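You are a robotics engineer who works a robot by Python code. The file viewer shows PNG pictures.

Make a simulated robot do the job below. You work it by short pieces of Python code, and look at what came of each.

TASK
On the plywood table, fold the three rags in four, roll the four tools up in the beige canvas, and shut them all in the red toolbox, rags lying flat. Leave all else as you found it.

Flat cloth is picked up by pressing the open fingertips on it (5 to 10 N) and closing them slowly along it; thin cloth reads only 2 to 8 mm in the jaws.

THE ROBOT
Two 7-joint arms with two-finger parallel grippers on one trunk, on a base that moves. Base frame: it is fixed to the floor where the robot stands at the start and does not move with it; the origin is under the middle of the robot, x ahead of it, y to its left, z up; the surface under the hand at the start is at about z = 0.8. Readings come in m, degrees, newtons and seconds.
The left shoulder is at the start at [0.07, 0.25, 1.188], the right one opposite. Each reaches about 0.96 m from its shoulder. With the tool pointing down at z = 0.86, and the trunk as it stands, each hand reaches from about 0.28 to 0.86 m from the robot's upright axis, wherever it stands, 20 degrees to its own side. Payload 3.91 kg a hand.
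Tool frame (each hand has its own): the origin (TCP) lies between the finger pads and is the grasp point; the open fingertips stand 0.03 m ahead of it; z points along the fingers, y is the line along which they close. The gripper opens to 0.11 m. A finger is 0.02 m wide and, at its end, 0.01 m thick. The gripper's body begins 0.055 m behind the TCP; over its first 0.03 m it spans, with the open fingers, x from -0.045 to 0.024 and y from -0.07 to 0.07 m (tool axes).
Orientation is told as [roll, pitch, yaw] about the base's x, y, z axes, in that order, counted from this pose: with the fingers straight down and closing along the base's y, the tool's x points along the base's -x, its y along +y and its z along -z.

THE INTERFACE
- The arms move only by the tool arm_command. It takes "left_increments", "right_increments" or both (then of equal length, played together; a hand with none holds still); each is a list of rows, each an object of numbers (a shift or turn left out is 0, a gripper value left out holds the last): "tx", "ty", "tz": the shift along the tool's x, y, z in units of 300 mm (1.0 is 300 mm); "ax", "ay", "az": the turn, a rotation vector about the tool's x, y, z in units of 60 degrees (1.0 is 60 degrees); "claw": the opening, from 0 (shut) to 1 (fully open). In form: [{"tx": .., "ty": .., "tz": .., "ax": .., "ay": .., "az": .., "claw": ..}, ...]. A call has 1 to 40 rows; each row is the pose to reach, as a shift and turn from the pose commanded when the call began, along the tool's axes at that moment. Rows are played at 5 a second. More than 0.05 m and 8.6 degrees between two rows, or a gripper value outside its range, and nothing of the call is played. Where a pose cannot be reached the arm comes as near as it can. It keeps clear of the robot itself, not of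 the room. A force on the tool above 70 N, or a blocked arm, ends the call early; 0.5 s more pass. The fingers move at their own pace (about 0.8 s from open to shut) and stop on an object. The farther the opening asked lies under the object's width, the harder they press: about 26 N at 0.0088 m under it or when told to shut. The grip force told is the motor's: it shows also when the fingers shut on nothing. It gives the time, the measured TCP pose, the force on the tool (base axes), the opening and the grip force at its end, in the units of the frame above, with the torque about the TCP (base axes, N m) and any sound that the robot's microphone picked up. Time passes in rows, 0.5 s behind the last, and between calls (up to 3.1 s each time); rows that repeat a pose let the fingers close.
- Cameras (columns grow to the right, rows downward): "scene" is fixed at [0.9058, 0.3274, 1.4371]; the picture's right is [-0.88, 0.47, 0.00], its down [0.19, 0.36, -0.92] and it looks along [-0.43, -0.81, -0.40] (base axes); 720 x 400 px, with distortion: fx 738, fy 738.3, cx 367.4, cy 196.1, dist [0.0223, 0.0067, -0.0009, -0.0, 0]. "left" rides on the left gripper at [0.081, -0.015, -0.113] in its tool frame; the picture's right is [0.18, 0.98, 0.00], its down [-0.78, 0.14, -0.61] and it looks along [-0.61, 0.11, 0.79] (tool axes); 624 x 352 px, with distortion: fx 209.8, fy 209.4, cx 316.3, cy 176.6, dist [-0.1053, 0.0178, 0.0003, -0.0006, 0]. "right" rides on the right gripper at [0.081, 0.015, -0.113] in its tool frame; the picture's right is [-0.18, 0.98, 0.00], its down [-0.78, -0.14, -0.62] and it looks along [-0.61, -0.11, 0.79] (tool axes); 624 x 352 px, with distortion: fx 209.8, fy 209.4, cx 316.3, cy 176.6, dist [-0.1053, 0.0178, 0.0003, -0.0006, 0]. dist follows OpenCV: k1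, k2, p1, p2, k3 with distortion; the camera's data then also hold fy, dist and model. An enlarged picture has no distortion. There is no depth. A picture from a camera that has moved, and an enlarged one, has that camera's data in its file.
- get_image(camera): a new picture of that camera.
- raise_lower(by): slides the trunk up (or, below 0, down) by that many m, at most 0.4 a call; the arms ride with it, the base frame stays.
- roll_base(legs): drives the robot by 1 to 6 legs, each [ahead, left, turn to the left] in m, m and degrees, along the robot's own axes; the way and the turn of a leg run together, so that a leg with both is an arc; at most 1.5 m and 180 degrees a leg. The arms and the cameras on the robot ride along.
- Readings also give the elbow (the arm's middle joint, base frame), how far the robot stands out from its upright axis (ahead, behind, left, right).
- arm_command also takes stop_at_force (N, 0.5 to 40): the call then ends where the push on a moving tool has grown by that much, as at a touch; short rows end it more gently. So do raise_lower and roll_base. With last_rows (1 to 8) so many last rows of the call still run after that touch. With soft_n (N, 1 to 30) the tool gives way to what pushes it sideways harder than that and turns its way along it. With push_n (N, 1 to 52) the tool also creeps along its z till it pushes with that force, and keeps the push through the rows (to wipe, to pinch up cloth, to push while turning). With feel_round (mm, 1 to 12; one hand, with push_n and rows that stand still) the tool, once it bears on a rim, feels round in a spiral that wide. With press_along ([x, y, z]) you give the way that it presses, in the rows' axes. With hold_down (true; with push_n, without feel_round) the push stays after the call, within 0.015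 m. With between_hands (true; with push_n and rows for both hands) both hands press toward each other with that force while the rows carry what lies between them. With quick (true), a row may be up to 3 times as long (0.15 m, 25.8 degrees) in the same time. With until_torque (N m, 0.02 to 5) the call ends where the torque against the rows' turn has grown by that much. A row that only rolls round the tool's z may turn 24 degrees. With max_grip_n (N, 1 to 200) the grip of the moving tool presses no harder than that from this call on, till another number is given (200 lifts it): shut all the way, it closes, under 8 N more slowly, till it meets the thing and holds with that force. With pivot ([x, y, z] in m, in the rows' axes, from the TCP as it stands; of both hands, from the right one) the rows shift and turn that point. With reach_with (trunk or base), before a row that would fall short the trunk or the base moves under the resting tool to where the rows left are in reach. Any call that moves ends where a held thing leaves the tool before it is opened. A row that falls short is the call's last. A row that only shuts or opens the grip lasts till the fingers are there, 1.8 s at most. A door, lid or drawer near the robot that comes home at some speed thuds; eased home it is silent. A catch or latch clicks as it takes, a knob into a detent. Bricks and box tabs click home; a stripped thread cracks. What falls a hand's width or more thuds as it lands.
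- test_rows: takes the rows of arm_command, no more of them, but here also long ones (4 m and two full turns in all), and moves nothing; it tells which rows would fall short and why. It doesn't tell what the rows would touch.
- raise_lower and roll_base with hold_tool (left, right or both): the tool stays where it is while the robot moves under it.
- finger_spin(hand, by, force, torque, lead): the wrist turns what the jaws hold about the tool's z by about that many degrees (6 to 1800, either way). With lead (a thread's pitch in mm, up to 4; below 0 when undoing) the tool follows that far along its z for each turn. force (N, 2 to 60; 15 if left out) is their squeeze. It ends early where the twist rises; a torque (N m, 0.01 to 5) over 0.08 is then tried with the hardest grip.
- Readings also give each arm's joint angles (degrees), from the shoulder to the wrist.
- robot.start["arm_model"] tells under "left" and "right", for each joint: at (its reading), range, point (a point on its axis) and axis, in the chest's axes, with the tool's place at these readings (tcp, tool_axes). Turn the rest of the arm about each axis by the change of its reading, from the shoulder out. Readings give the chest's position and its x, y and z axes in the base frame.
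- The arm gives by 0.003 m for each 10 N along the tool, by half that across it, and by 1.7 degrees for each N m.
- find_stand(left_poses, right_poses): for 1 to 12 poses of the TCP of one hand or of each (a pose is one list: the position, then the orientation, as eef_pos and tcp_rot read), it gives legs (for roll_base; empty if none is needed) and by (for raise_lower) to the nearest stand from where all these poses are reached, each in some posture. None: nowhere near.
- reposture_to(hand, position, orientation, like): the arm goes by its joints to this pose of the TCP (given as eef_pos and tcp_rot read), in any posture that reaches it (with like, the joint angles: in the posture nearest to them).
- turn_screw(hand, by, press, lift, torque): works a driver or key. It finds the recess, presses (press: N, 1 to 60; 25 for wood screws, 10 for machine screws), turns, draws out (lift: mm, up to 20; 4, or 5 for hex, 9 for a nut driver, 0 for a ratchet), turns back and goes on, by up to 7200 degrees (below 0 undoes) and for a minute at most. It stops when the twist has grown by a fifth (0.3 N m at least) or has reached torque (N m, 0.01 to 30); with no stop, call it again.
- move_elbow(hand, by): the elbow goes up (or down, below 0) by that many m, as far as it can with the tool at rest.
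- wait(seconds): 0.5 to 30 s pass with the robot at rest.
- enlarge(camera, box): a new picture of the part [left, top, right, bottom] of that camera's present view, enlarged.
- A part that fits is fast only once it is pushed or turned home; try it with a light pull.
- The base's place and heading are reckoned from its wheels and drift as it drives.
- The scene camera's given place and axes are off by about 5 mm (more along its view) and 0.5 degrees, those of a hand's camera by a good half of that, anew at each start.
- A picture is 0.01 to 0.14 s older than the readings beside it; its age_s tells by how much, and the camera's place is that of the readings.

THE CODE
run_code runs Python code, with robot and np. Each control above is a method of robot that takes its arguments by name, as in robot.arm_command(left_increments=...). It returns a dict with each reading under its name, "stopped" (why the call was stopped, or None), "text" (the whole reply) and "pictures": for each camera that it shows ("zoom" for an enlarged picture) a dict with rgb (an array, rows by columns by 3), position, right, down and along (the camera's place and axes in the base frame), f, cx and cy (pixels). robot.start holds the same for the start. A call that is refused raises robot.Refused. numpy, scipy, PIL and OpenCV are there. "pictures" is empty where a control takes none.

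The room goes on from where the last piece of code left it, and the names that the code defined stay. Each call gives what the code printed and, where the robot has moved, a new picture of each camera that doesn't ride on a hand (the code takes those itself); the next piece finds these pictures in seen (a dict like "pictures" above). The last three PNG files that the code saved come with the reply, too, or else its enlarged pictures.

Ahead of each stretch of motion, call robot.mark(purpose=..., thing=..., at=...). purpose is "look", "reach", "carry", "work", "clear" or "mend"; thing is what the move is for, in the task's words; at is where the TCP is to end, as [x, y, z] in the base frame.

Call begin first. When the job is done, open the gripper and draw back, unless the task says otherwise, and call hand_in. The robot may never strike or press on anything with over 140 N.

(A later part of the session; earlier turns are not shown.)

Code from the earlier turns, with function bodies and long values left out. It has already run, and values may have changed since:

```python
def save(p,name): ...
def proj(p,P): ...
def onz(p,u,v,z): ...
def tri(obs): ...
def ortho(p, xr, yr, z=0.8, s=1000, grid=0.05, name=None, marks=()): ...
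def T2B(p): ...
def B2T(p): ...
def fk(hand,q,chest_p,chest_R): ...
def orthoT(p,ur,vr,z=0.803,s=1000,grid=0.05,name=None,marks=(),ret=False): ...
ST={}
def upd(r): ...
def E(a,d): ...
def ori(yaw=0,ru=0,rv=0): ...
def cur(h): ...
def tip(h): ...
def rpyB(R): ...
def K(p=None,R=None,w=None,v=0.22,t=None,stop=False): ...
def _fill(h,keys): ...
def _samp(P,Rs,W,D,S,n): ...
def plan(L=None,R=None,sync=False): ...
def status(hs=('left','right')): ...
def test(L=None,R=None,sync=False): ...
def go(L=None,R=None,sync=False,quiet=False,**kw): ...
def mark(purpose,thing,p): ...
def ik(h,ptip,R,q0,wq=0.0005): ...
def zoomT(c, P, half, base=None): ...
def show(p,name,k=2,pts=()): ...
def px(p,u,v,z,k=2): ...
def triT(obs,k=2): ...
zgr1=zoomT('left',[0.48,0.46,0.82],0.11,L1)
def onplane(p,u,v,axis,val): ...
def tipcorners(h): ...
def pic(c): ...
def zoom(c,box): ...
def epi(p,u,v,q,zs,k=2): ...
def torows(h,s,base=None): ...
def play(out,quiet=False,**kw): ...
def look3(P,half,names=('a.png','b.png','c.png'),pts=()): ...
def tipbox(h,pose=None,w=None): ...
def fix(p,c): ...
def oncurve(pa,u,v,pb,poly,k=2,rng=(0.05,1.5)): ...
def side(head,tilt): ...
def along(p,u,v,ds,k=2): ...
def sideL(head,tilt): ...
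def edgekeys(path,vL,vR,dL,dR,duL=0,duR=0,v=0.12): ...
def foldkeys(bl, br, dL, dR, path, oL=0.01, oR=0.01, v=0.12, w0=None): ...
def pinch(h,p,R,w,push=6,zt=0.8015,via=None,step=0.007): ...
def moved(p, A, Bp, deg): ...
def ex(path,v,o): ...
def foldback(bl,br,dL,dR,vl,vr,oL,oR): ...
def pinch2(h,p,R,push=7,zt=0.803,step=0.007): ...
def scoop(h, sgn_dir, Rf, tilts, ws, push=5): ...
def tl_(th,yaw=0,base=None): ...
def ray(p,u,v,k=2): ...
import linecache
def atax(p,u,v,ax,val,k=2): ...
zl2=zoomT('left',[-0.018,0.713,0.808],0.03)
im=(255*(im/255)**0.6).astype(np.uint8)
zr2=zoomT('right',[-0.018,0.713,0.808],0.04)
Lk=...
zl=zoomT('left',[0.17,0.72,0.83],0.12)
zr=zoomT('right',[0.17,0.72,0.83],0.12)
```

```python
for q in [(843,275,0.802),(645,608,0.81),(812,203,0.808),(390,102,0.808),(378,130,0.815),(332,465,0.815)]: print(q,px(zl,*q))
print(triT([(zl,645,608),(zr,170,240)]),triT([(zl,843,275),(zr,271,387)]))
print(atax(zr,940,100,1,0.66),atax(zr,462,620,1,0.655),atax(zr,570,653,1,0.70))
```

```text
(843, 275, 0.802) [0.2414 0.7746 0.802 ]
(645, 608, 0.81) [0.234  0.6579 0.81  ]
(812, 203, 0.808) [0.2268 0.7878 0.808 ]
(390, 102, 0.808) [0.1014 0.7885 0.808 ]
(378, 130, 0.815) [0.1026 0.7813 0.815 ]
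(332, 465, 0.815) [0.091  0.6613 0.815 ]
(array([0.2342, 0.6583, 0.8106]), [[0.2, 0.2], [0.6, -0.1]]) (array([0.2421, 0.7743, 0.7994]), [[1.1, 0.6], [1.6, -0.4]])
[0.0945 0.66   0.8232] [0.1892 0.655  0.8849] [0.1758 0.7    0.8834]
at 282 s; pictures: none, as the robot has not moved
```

```python
Lk=[K([0.2,0.712,0.838],tl_(-40),v=0.1),K([0.215,0.712,0.821],tl_(-45),v=0.08)]
test(L=Lk);r=go(L=Lk)
mark('clear','blue rag',[0.27,0.712,0.85])
Lk=[K([0.213,0.712,0.827],None,w=0.034,t=0.6,stop=True),K([0.245,0.712,0.829],tl_(-45),w=0.036,v=0.08),K([0.275,0.71,0.86],tl_(-32),w=0.04,v=0.12)]
test(L=Lk);r=go(L=Lk)
zl=zoomT('left',[0.17,0.72,0.81],0.12); show(zl,'b.png')
zr=zoomT('right',[0.17,0.72,0.81],0.12); show(zr,'c.png')
```

```text
5 rows: every row is in reach
t 283.9 rows 5
left tip [0.2149 0.7121 0.8217] z [-0.71 -0.   -0.71] x [-0.    1.   -0.01] w 0.0027 g 26.2 F [-0.5  0.4 -0.7] q [70.9, 33.3, -101.5, 50.3, 105.2, -105.5, -72.7]
8 rows: every row is in reach
t 286.4 rows 8
left tip [0.2758 0.7092 0.8599] z [-0.53  0.   -0.85] x [0. 1. 0.] w 0.0385 g 0.1 F [-0.3  0.7 -0.8] q [76.8, 33.8, -101.1, 52.0, 102.6, -99.2, -72.0]
at 286 s; pictures: scene, b.png, c.png
```

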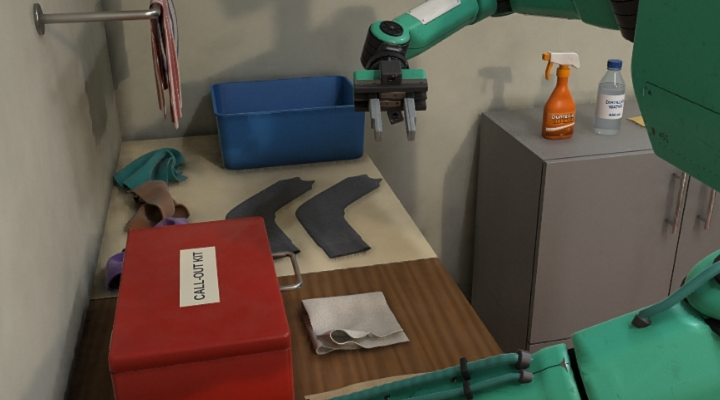

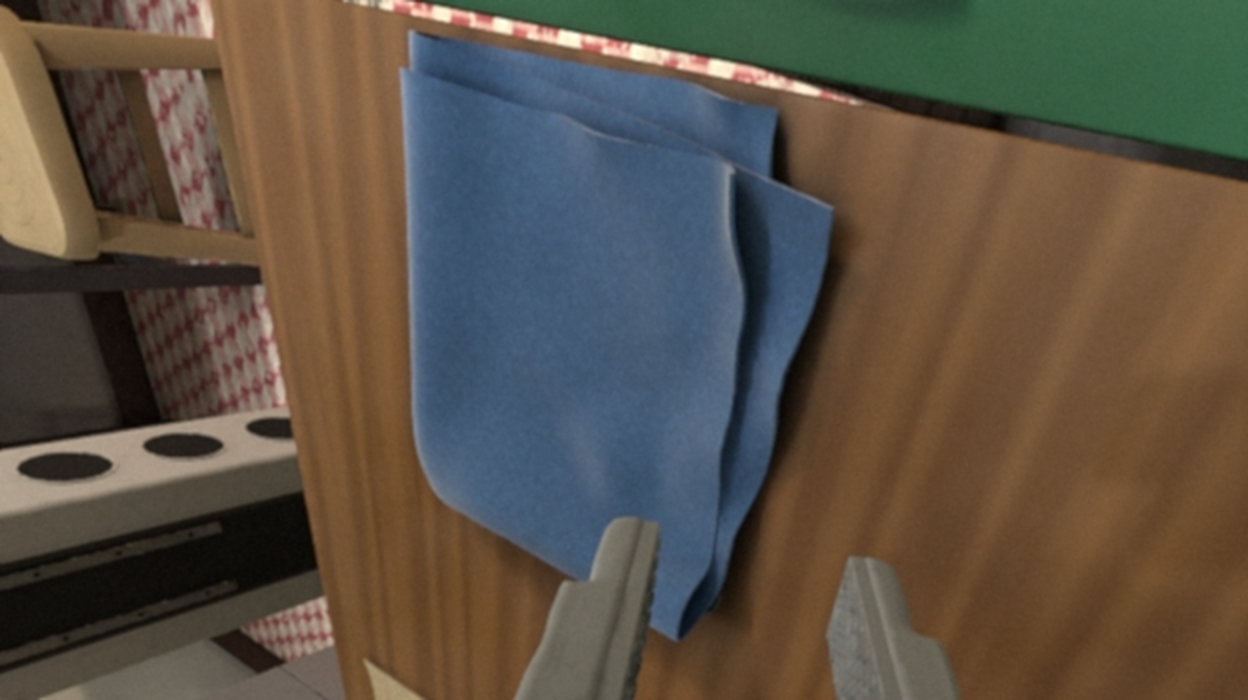

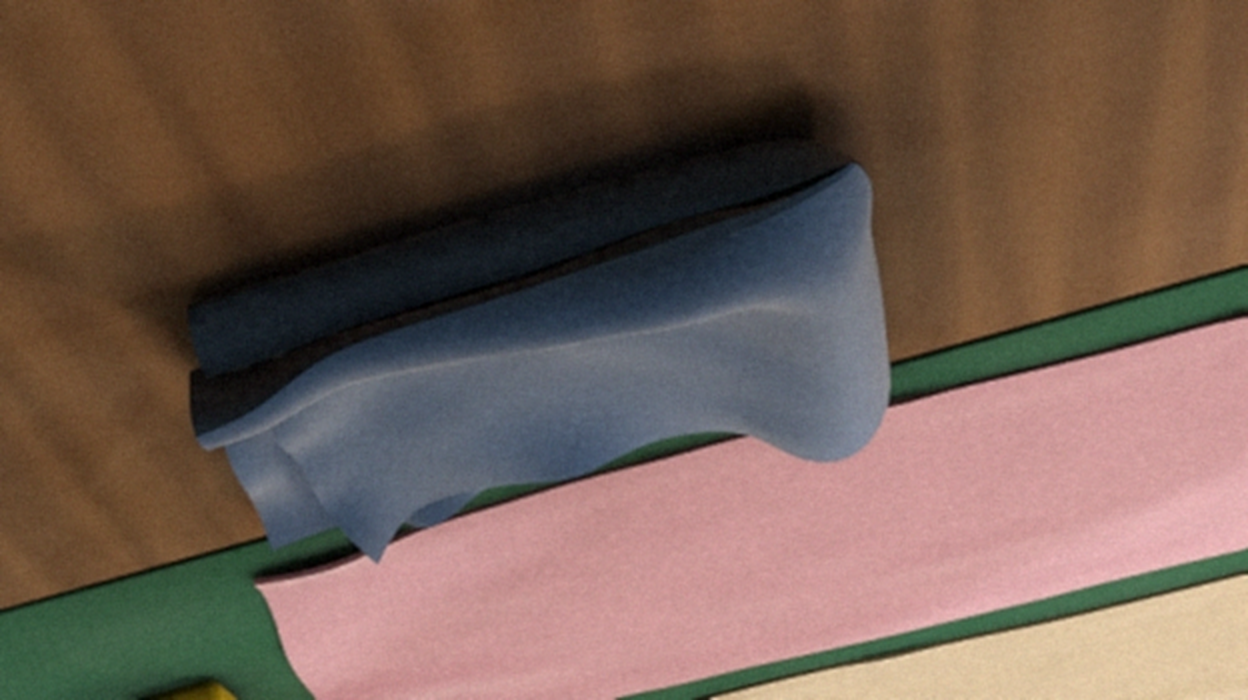

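```python
mark('reach','green rag',[0.44,0.48,0.81])
Lk=[K([0.31,0.66,0.92],tl_(-12),v=0.2),K([0.39,0.50,0.965],tl_(18),w=0.04,v=0.2)]
test(L=Lk);r=go(L=Lk)
pl=pic('left');show(pl,'a.png')
zg=zoomT('left',[0.48,0.46,0.82],0.11); show(zg,'b.png')
zg2=zoomT('right',[0.48,0.46,0.82],0.11); show(zg2,'c.png')
```

```text
9 rows: every row is in reach
t 289.5 rows 9
left tip [0.3902 0.5015 0.9642] z [ 0.31  0.   -0.95] x [-0.  1.  0.] w 0.0385 g 0.0 F [ 0.1 -0.4  0.2] q [87.0, 29.7, -98.5, 81.4, 73.4, -69.1, -33.4]
at 290 s; pictures: scene, a.png, b.png, c.png
```

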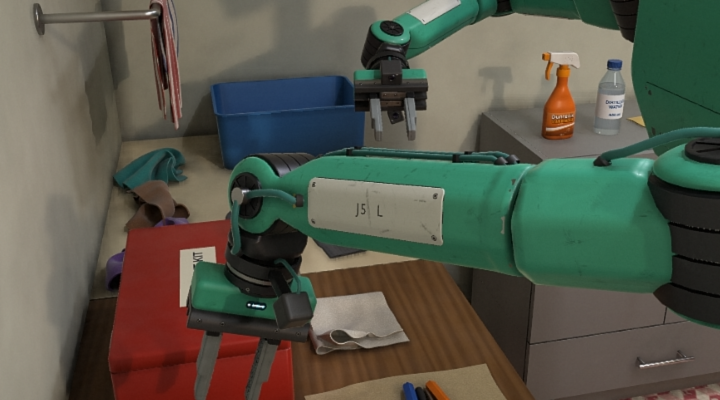

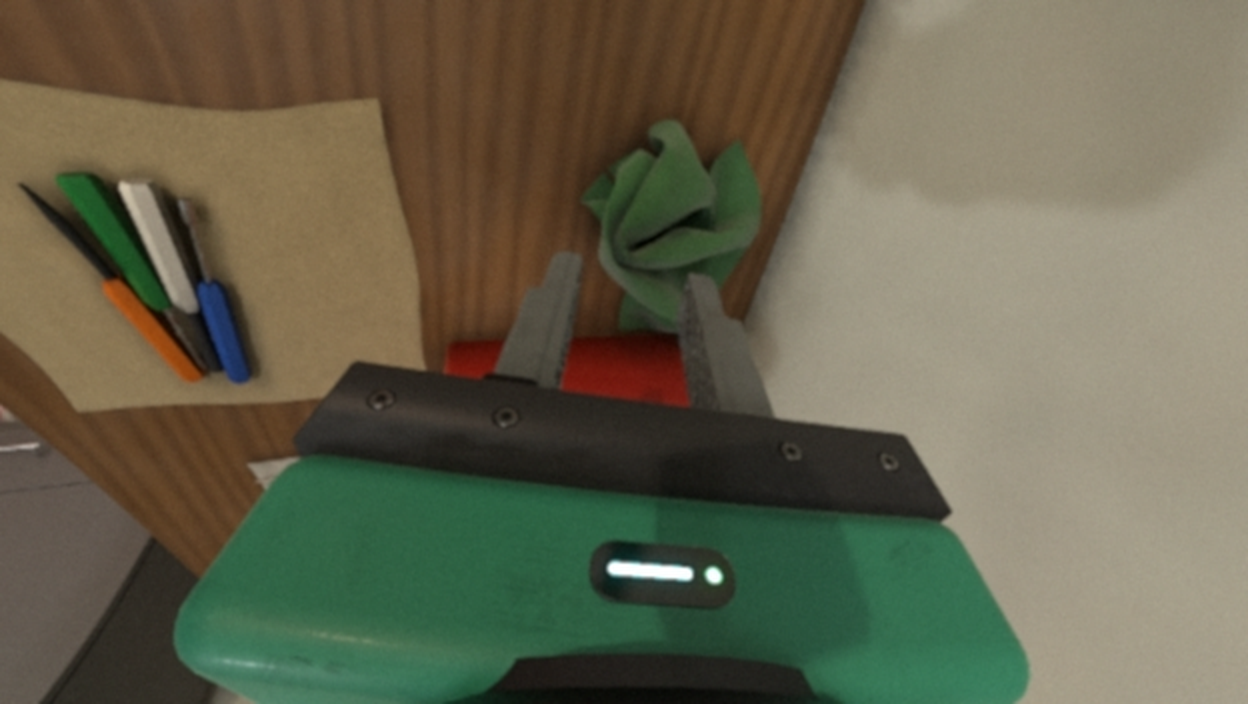

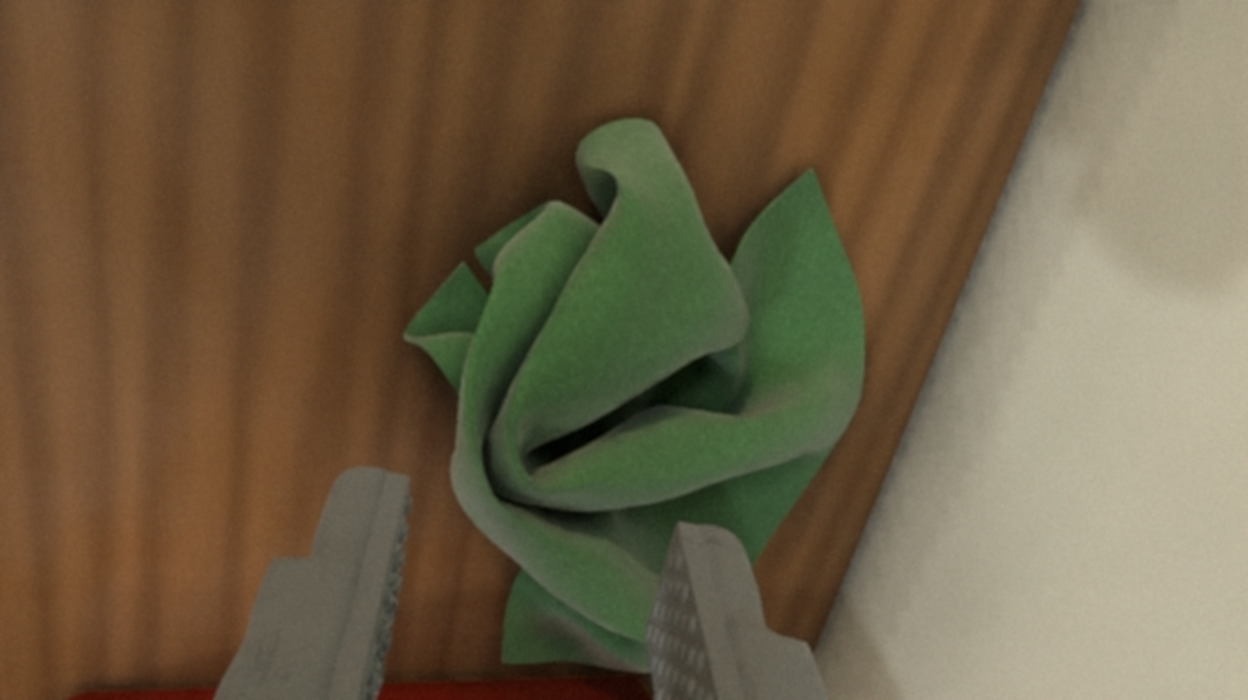

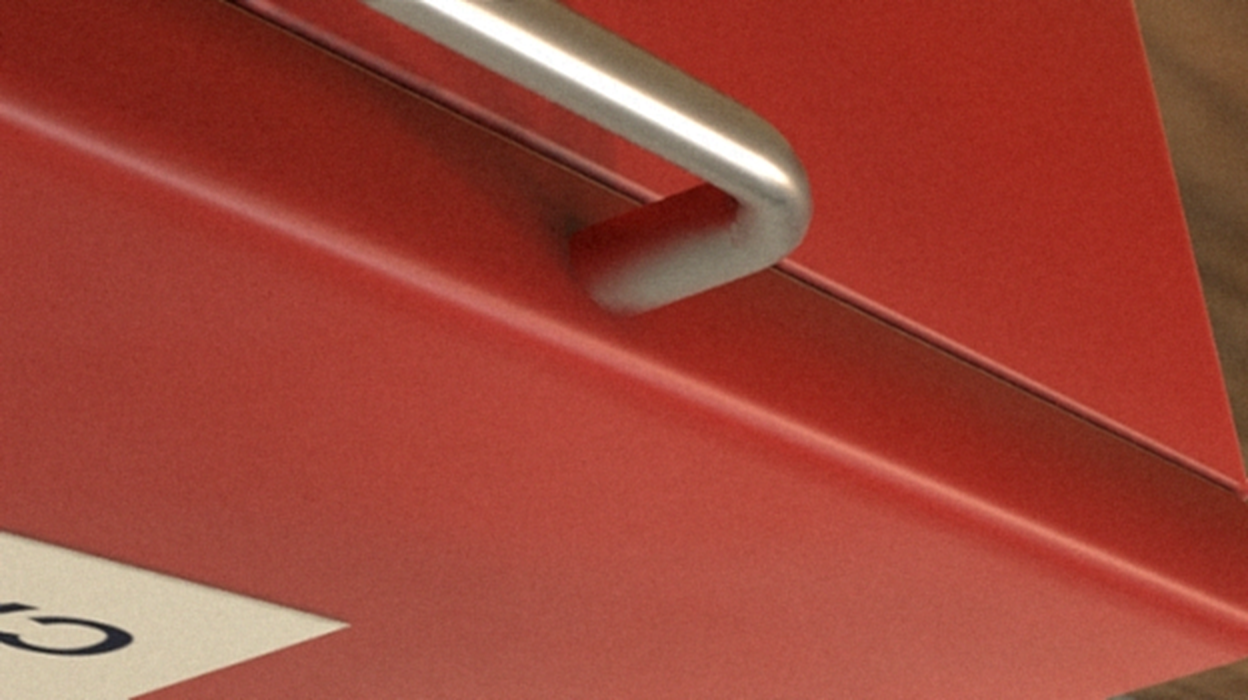

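```python
for q in [(812,168,0.803),(464,262,0.803),(405,336,0.815),(476,250,0.803),(504,662,0.803),(862,340,0.803),(733,262,0.805),(630,120,0.82)]: print(q,px(zg,*q))
zg3=zoomT('left',[0.425,0.485,0.81],0.04); im=(255*(zg3['rgb']/255.)**0.7).astype(np.uint8); show(dict(zg3,rgb=im),'a.png')
orthoT([pl],(0.0,0.62),(0.25,0.75),z=0.802,s=1500,name='b.png')
im=(255*(zgr1['rgb']/255.)**0.7).astype(np.uint8); show(dict(zgr1,rgb=im),'c.png'); print(B2T(zgr1['position']))
PLc=pl
```

```text
(812, 168, 0.803) [0.5202 0.5369 0.803 ]
(464, 262, 0.803) [0.4206 0.5015 0.803 ]
(405, 336, 0.815) [0.4032 0.4841 0.815 ]
(476, 250, 0.803) [0.4235 0.5049 0.803 ]
(504, 662, 0.803) [0.4556 0.3641 0.803 ]
(862, 340, 0.803) [0.5585 0.4899 0.803 ]
(733, 262, 0.805) [0.5021 0.5098 0.805 ]
(630, 120, 0.82) [0.4534 0.5438 0.82  ]
[0.1481 0.3308 1.276 ]
at 290 s; pictures: a.png, b.png, c.png
```

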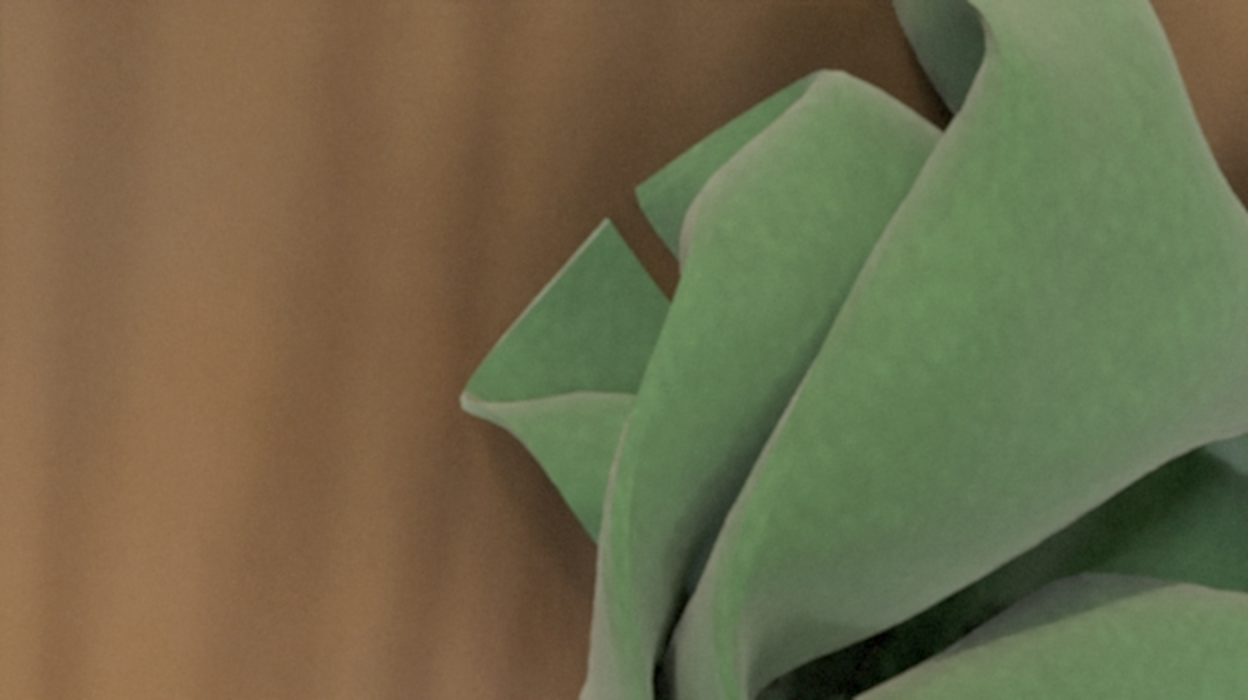

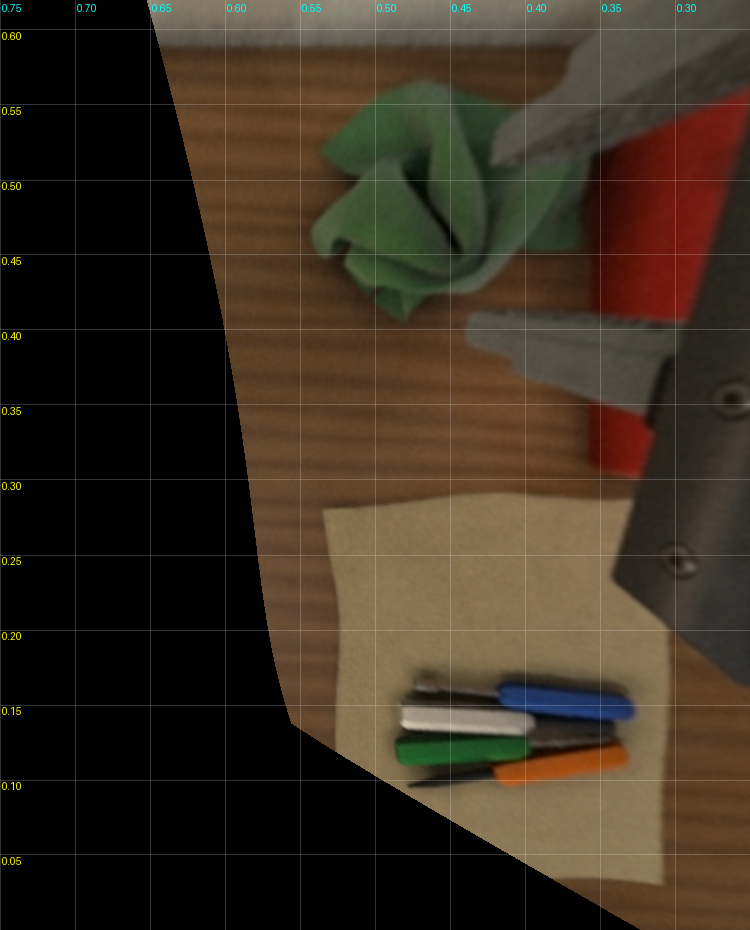

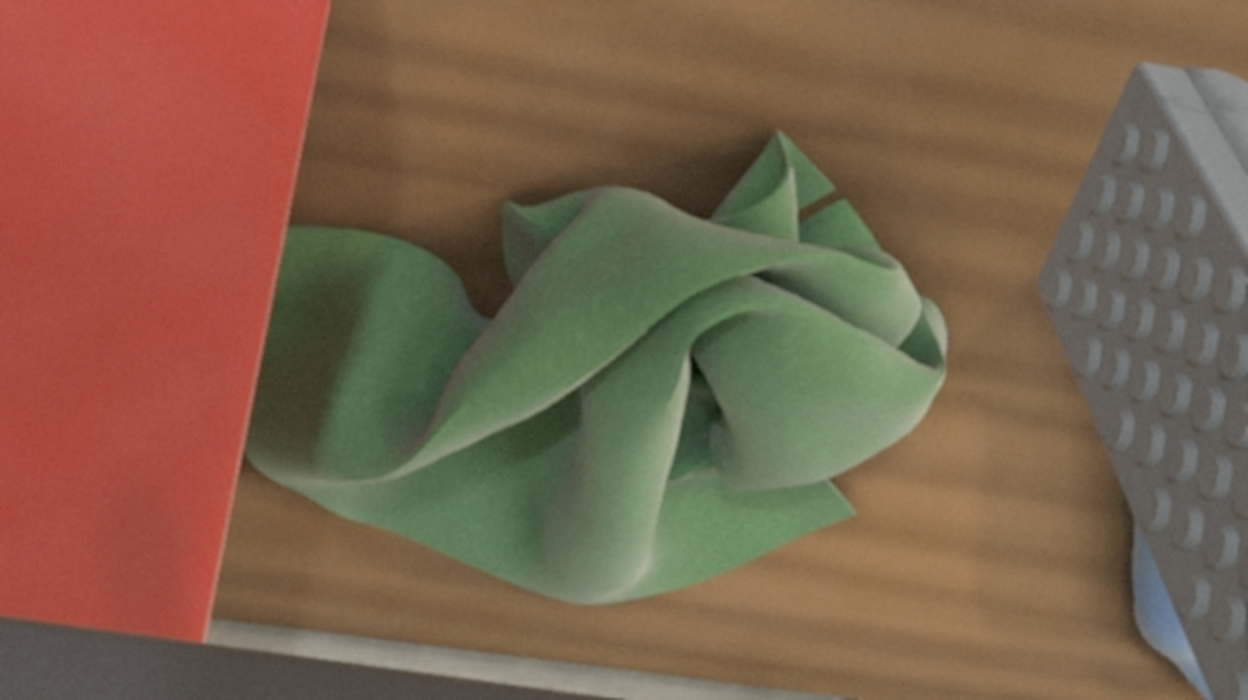

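```python
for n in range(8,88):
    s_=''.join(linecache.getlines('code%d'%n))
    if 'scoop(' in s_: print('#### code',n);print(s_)
for rv in (0,-6,-10,-15):
    R_=ori(5,-2.5,rv)
    print(rv,ik('left',[0.522,0.523,0.80],R_,ST['left_joint angles']))
    test(L=[K([0.47,0.52,0.92],ori(-40,0,-15)),K([0.515,0.523,0.85],R_),K([0.522,0.523,0.80],R_)])
```

```text
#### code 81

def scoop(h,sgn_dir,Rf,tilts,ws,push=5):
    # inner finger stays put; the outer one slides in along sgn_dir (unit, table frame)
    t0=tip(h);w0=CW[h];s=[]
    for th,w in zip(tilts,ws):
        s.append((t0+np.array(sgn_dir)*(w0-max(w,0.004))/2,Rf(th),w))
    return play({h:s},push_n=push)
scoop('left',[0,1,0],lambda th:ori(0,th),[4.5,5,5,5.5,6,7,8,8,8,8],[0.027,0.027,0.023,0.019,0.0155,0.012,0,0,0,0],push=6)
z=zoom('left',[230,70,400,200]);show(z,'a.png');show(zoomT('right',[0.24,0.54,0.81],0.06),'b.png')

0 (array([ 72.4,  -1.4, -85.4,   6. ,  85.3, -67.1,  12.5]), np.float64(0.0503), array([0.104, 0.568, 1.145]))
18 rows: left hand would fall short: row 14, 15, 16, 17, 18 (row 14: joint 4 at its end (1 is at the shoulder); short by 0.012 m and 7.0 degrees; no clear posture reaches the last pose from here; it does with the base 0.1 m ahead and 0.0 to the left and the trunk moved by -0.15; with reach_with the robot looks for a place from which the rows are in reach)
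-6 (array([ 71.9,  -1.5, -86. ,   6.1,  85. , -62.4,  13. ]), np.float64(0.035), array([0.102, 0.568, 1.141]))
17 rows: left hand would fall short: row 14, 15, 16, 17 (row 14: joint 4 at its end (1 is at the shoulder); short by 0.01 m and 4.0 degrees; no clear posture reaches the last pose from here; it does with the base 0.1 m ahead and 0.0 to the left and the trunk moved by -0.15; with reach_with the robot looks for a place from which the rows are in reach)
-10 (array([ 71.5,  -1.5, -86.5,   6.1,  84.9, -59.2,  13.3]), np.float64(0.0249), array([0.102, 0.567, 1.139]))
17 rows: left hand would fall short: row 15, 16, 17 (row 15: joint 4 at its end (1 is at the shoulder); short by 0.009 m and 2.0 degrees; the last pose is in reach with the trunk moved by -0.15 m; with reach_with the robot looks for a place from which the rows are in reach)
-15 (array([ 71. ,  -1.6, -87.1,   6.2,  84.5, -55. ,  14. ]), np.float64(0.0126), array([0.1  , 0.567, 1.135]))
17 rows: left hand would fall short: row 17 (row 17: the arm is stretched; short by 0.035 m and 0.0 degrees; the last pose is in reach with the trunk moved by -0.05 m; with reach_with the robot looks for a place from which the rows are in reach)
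at 290 s; pictures: scene
```

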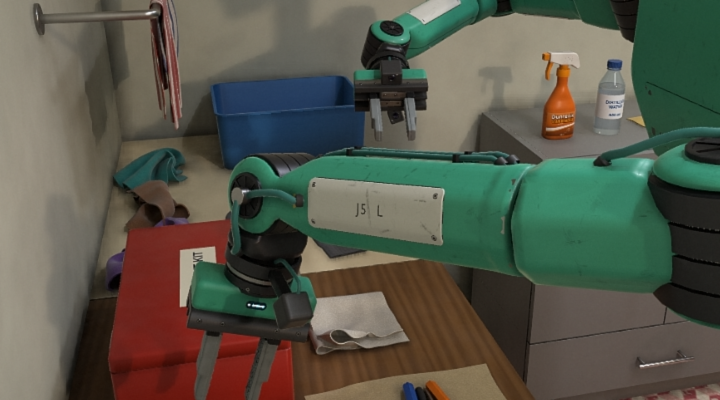

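```python
print('B',triT([(zg3,607,220),(zgr1,835,190)]))
print('crease',triT([(zg3,463,402),(zgr1,779,131)]))
print('C',triT([(zg3,637,190),(zgr1,843,200)]))
print('A',triT([(zg,812,168),(zgr1,856,514)]))
print('fold tip',triT([(zg3,830,72),(zgr1,893,263)]))
print('ridge',oncurve(zg3,560,397,zgr1,[(779,131),(793,170),(798,235)]),oncurve(zg3,630,397,zgr1,[(779,131),(793,170),(798,235)]))
print('tent foot',px(zg3,598,542,0.802),px(zgr1,713,218,0.802))
print('big fold corner',triT([(zg,745,325),(zgr1,735,485)]))
cp0=ST['chest position']
for dz in (0,-0.09,-0.18):
    ST['chest position']=[cp0[0],cp0[1],cp0[2]+dz]
    for rv in (-10,-15,-20,-25):
        print(dz,rv,ik('left',[0.522,0.523,0.795],ori(5,-2.5,rv),ST['left_joint angles']))
ST['chest position']=cp0
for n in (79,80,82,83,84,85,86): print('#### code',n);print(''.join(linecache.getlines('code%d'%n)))
```

```text
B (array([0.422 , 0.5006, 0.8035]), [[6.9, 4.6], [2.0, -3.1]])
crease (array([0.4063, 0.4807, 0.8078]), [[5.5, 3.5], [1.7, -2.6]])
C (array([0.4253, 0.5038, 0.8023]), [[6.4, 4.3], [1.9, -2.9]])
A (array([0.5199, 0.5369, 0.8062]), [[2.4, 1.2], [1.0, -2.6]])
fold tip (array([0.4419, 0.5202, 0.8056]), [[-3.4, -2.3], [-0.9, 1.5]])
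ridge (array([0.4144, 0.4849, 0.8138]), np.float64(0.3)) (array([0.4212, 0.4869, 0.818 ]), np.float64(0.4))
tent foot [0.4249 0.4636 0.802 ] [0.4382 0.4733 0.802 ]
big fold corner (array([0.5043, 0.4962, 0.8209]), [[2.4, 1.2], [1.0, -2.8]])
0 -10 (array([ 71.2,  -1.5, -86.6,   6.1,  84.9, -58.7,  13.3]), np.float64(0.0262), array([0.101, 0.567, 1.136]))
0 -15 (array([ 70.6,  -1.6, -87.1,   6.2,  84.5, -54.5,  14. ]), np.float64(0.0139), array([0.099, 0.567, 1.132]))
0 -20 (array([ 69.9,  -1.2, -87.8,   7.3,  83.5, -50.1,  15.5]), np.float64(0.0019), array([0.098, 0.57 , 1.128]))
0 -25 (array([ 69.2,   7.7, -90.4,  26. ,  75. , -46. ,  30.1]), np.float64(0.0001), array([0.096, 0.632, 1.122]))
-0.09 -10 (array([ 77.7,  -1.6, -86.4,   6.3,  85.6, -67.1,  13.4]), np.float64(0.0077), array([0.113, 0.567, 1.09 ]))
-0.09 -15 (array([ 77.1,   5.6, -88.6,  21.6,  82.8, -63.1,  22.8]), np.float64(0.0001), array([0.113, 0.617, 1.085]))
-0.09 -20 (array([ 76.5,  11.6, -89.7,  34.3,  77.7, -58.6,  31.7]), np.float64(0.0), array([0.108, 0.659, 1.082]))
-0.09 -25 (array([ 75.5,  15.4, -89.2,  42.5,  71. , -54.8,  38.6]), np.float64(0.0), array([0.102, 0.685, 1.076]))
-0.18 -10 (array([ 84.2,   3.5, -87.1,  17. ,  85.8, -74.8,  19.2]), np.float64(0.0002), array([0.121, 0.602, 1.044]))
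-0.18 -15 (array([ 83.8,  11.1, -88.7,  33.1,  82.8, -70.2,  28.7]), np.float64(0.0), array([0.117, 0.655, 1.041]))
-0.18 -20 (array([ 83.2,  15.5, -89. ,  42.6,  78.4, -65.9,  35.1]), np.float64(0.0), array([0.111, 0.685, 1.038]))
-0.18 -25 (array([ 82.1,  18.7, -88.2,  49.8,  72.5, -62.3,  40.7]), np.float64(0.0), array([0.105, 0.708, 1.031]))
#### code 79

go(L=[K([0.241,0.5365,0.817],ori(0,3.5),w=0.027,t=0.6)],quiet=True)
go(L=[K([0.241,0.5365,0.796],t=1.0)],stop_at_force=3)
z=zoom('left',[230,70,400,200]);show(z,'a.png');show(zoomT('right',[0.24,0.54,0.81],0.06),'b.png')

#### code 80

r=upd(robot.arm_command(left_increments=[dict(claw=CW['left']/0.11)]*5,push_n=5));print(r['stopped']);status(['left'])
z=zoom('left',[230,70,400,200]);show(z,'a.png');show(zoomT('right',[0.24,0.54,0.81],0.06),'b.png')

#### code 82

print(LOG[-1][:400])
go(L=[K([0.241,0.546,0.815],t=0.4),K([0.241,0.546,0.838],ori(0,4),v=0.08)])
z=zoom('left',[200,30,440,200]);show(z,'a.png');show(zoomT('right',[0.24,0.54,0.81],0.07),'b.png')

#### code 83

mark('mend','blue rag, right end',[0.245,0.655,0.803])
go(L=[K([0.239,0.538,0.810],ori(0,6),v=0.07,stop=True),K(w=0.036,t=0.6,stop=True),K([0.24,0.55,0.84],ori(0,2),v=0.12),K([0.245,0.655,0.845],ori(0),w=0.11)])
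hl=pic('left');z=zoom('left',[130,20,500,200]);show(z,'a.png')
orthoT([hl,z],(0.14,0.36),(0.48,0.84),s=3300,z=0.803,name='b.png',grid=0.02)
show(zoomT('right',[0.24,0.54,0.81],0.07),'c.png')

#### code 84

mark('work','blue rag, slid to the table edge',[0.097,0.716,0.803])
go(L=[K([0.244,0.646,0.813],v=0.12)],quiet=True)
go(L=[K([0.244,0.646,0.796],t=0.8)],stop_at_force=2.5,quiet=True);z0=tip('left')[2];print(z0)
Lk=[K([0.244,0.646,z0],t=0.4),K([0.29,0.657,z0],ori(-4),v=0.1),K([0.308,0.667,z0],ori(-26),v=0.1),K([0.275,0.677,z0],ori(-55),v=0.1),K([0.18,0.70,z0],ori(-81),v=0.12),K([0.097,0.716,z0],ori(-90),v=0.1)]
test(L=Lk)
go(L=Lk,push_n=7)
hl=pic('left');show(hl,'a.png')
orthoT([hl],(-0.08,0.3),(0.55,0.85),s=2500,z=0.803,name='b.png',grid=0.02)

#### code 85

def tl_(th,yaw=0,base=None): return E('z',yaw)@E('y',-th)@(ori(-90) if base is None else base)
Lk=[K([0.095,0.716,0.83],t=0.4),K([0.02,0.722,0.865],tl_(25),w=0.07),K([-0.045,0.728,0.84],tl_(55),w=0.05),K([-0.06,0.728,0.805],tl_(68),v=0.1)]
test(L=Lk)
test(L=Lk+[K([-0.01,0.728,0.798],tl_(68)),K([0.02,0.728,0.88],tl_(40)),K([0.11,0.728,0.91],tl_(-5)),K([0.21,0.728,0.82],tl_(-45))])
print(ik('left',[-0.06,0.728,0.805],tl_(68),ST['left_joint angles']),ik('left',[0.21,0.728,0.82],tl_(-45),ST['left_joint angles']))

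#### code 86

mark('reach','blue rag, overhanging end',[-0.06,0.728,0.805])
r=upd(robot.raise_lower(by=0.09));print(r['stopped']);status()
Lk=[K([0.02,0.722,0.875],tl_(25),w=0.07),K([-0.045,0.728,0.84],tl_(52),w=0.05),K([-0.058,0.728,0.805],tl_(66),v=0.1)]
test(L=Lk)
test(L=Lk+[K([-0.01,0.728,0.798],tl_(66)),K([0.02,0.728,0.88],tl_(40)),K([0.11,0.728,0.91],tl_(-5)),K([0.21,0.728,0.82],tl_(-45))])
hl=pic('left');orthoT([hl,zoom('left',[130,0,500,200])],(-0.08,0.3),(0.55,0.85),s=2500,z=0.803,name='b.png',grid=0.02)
at 290 s; pictures: none, as the robot has not moved
```

```python
RA=ori(3,-2.5,-16)
mark('reach','green rag corner',[0.526,0.523,0.803])
Lk=[K([0.45,0.515,0.965],ori(-45,-1,-18)),K([0.505,0.523,0.925],RA,w=0.038,v=0.15)]
test(L=Lk);go(L=Lk)
r=upd(robot.raise_lower(by=-0.09));print(r['stopped']);status()
z1=zoomT('left',[0.52,0.52,0.805],0.06);show(z1,'a.png',pts=[[0.520,0.537,0.803],[0.526,0.542,0.803],[0.526,0.504,0.803]])
test(L=[K([0.526,0.523,0.816],RA),K([0.526,0.523,0.795],RA)])
```

```text
15 rows: every row is in reach
t 293.1 rows 15
left tip [0.5054 0.5232 0.9254] z [ 0.27 -0.04 -0.96] x [-0.96 -0.06 -0.27] w 0.0385 g 0.1 F [ 0.2 -0.   0.1] q [79.7, 15.5, -88.7, 42.2, 79.0, -66.2, 32.3]
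None
left tip [0.5047 0.5236 0.8357] z [ 0.27 -0.04 -0.96] x [-0.96 -0.06 -0.27] w 0.0385 g 0.1 F [ 0.1 -0.1 -0.1] q [80.0, 15.6, -89.4, 42.3, 79.6, -66.1, 32.3]
right tip [0.1214 0.1299 0.9999] z [ 0.17  0.91 -0.37] x [-0.06 -0.37 -0.93] w 0.0365 g 0.0 F [-0.3 -0.1 -0.2] q [63.6, 81.1, -76.5, 121.7, 145.8, -39.8, -77.1]
2 rows: every row is in reach
at 295 s; pictures: scene, a.png
```

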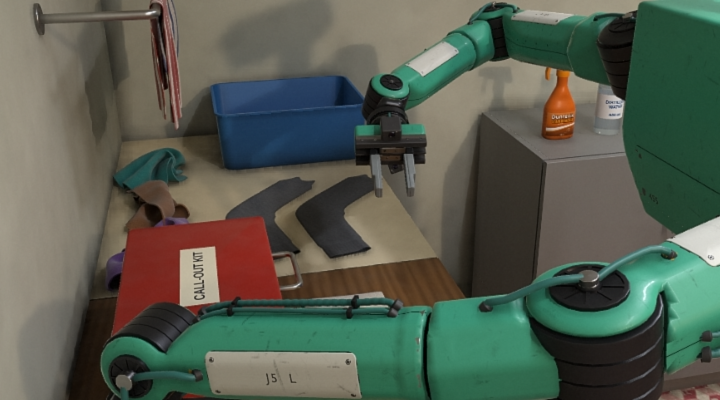

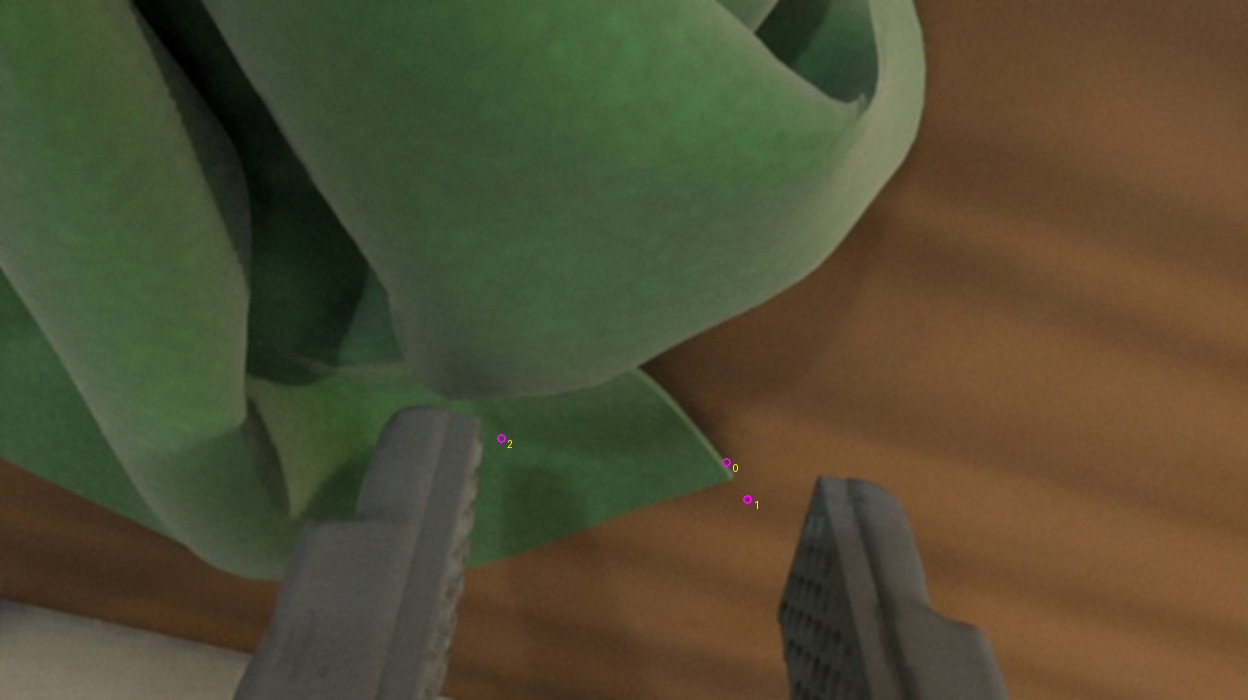

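```python
print(px(z1,733,478,0.803))
pinch('left',[0.528,0.5235],RA,0.038,zt=0.804,push=5)
z1=zoomT('left',[0.52,0.52,0.81],0.05);show(z1,'a.png')
```

```text
[0.5227 0.5388 0.803 ]
STOPPED: stopped in row 4 (left hand): the force on the tool changed by as much as was asked; the commanded pose now lies on the row's line, as far along as th
touch [0.5278 0.5227 0.8041]
t 304.8 None
left tip [0.5286 0.5219 0.8044] z [ 0.28 -0.04 -0.96] x [-0.96 -0.06 -0.27] w 0.002 g 18.1 F [ 1.  -0.5  4.8] q [77.4, 6.8, -86.4, 23.8, 80.4, -63.1, 21.9]
at 305 s; pictures: scene, a.png
```

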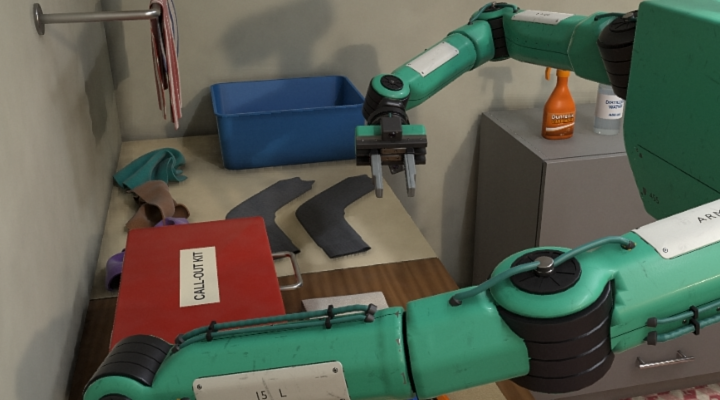

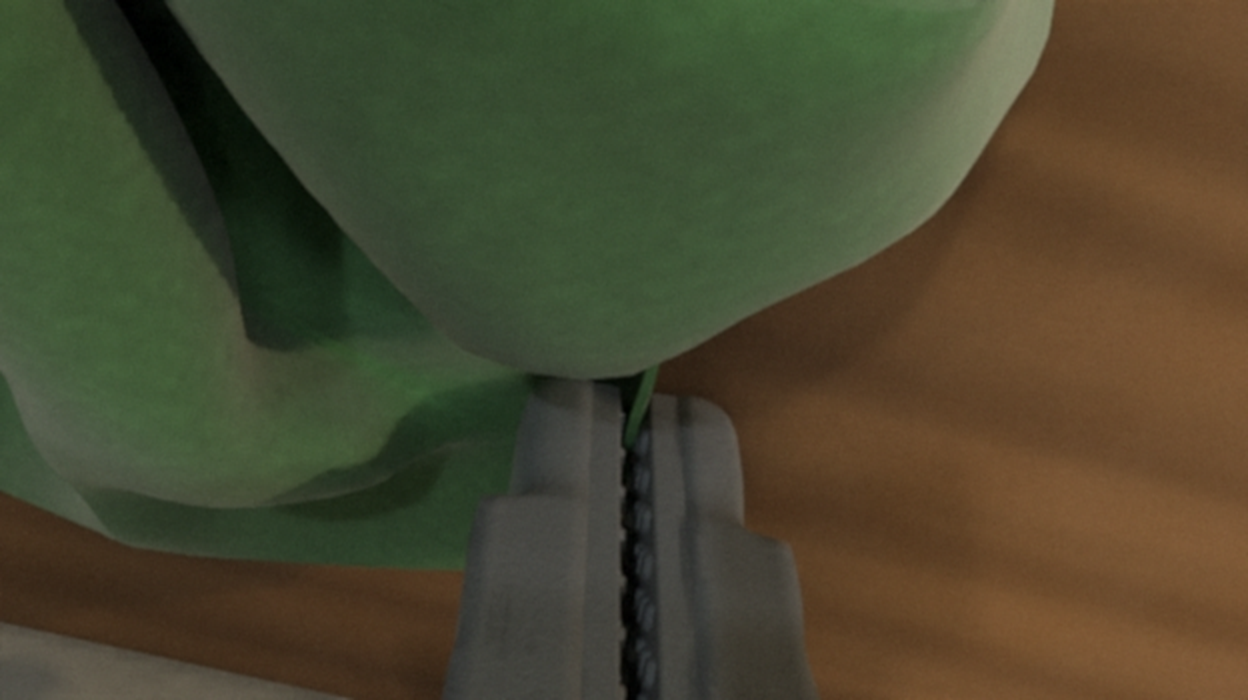

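```python
Lk=[K([0.525,0.526,0.83],t=0.4),K([0.50,0.55,0.97],ori(-15,-2,-14),v=0.2),K([0.42,0.56,1.15],ori(-50,-3,-8),v=0.2),K([0.27,0.49,1.225],ori(-82,-5),v=0.18),K([0.18,0.33,1.23],ori(-90,-6),v=0.15),K(t=0.8)]
test(L=Lk)
mark('carry','green rag',[0.18,0.33,1.23])
go(L=Lk)
hs=zoom('scene',[310,50,490,340]);show(hs,'a.png')
hr=zoom('right',[220,20,420,200]);show(hr,'b.png');hl=zoom('left',[250,0,410,160]);show(hl,'c.png')
```

```text
31 rows: every row is in reach
t 311.9 rows 31
left tip [0.1813 0.3291 1.2276] z [-0.  -0.1 -1. ] x [ 0.   1.  -0.1] w 0.002 g 18.4 F [ 0.3  0.1 -0.1] q [116.7, 16.8, -84.2, 87.3, 116.9, -98.2, -14.3]
at 313 s; pictures: scene, a.png, b.png, c.png
```

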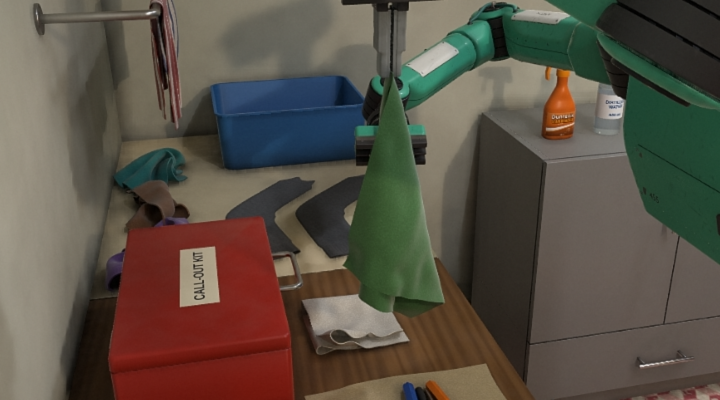

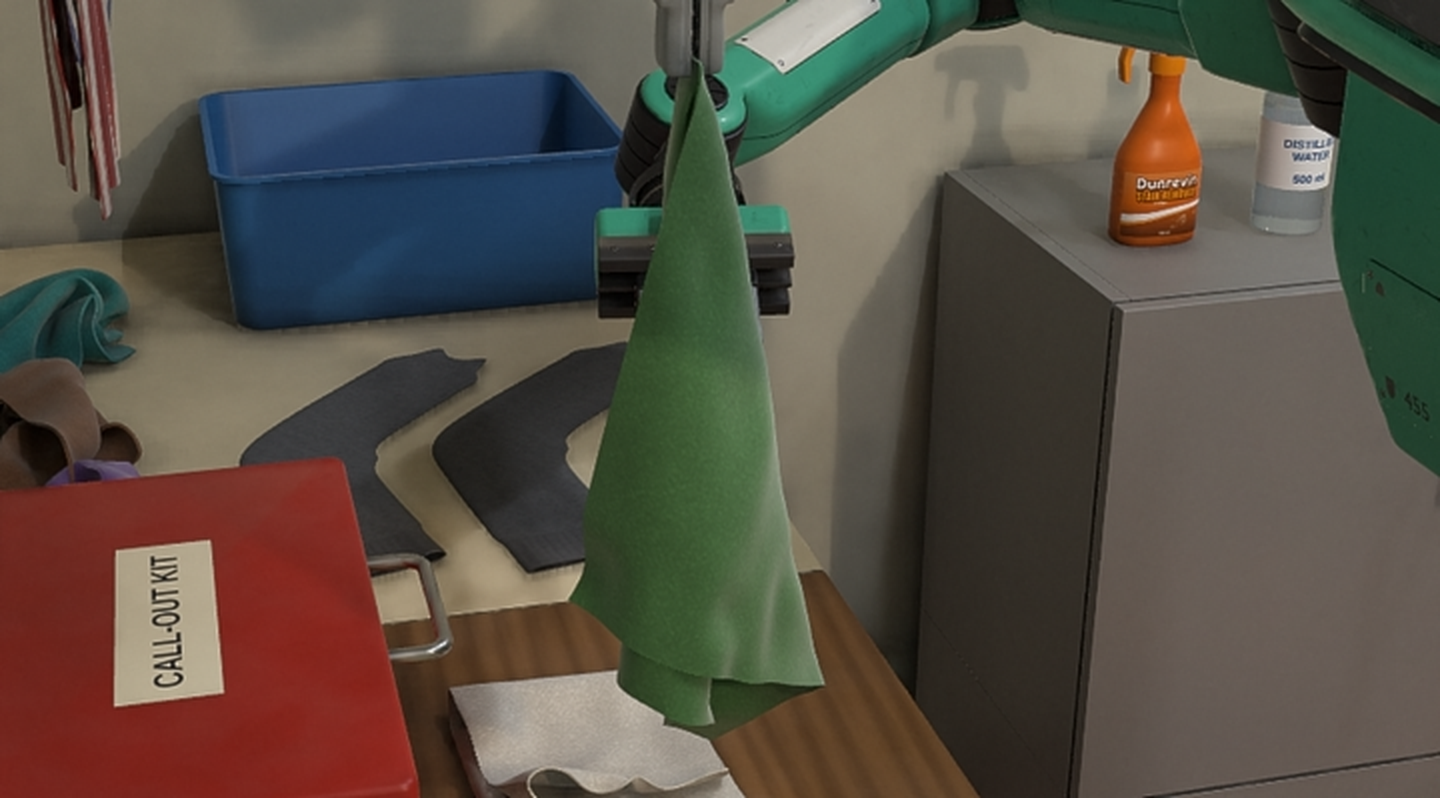

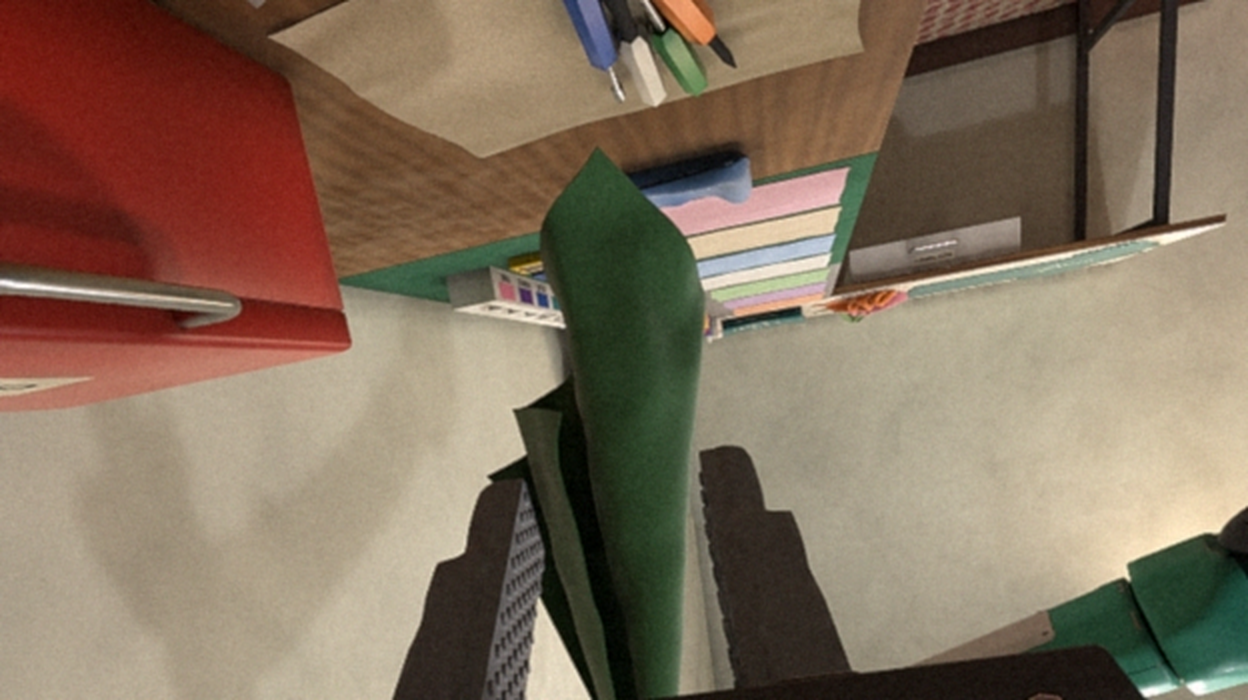

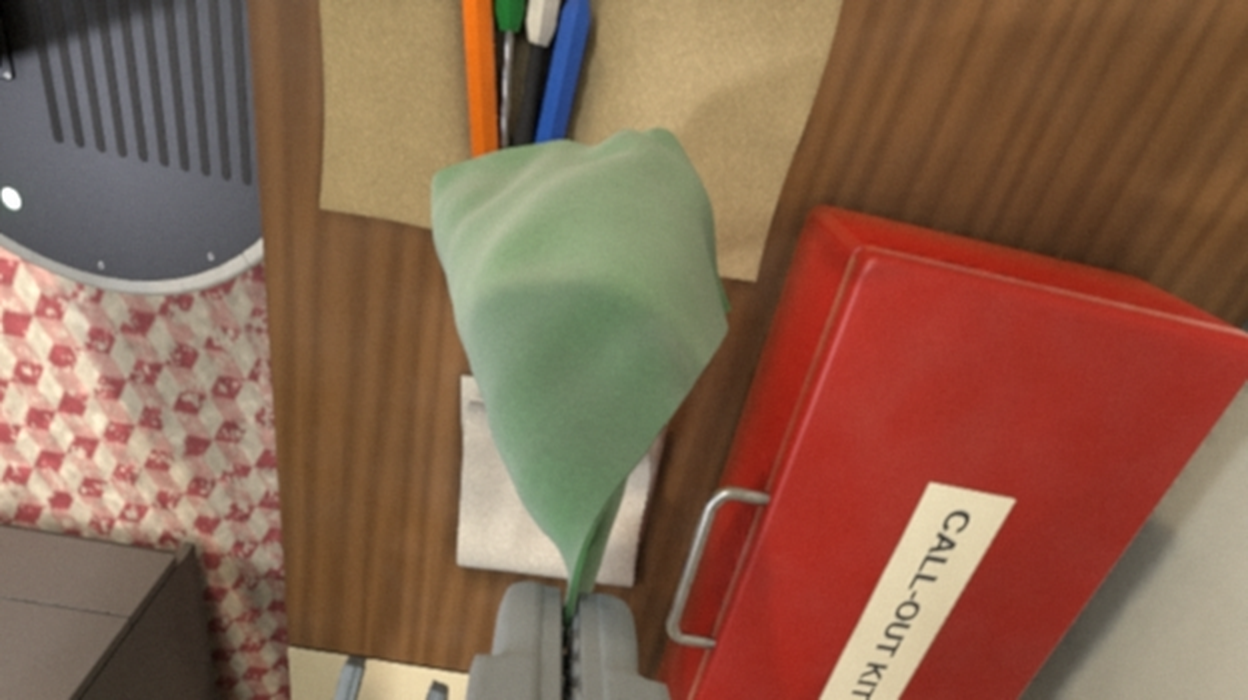

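```python
hs=zoom('scene',[330,200,450,330]);show(hs,'a.png')
hr=zoom('right',[270,60,350,190]);im=(255*(hr['rgb']/255.)**0.55).astype(np.uint8);show(dict(hr,rgb=im),'b.png');hl=zoom('left',[290,20,380,160]);show(hl,'c.png')
```

```text
at 313 s; pictures: a.png, b.png, c.png
```

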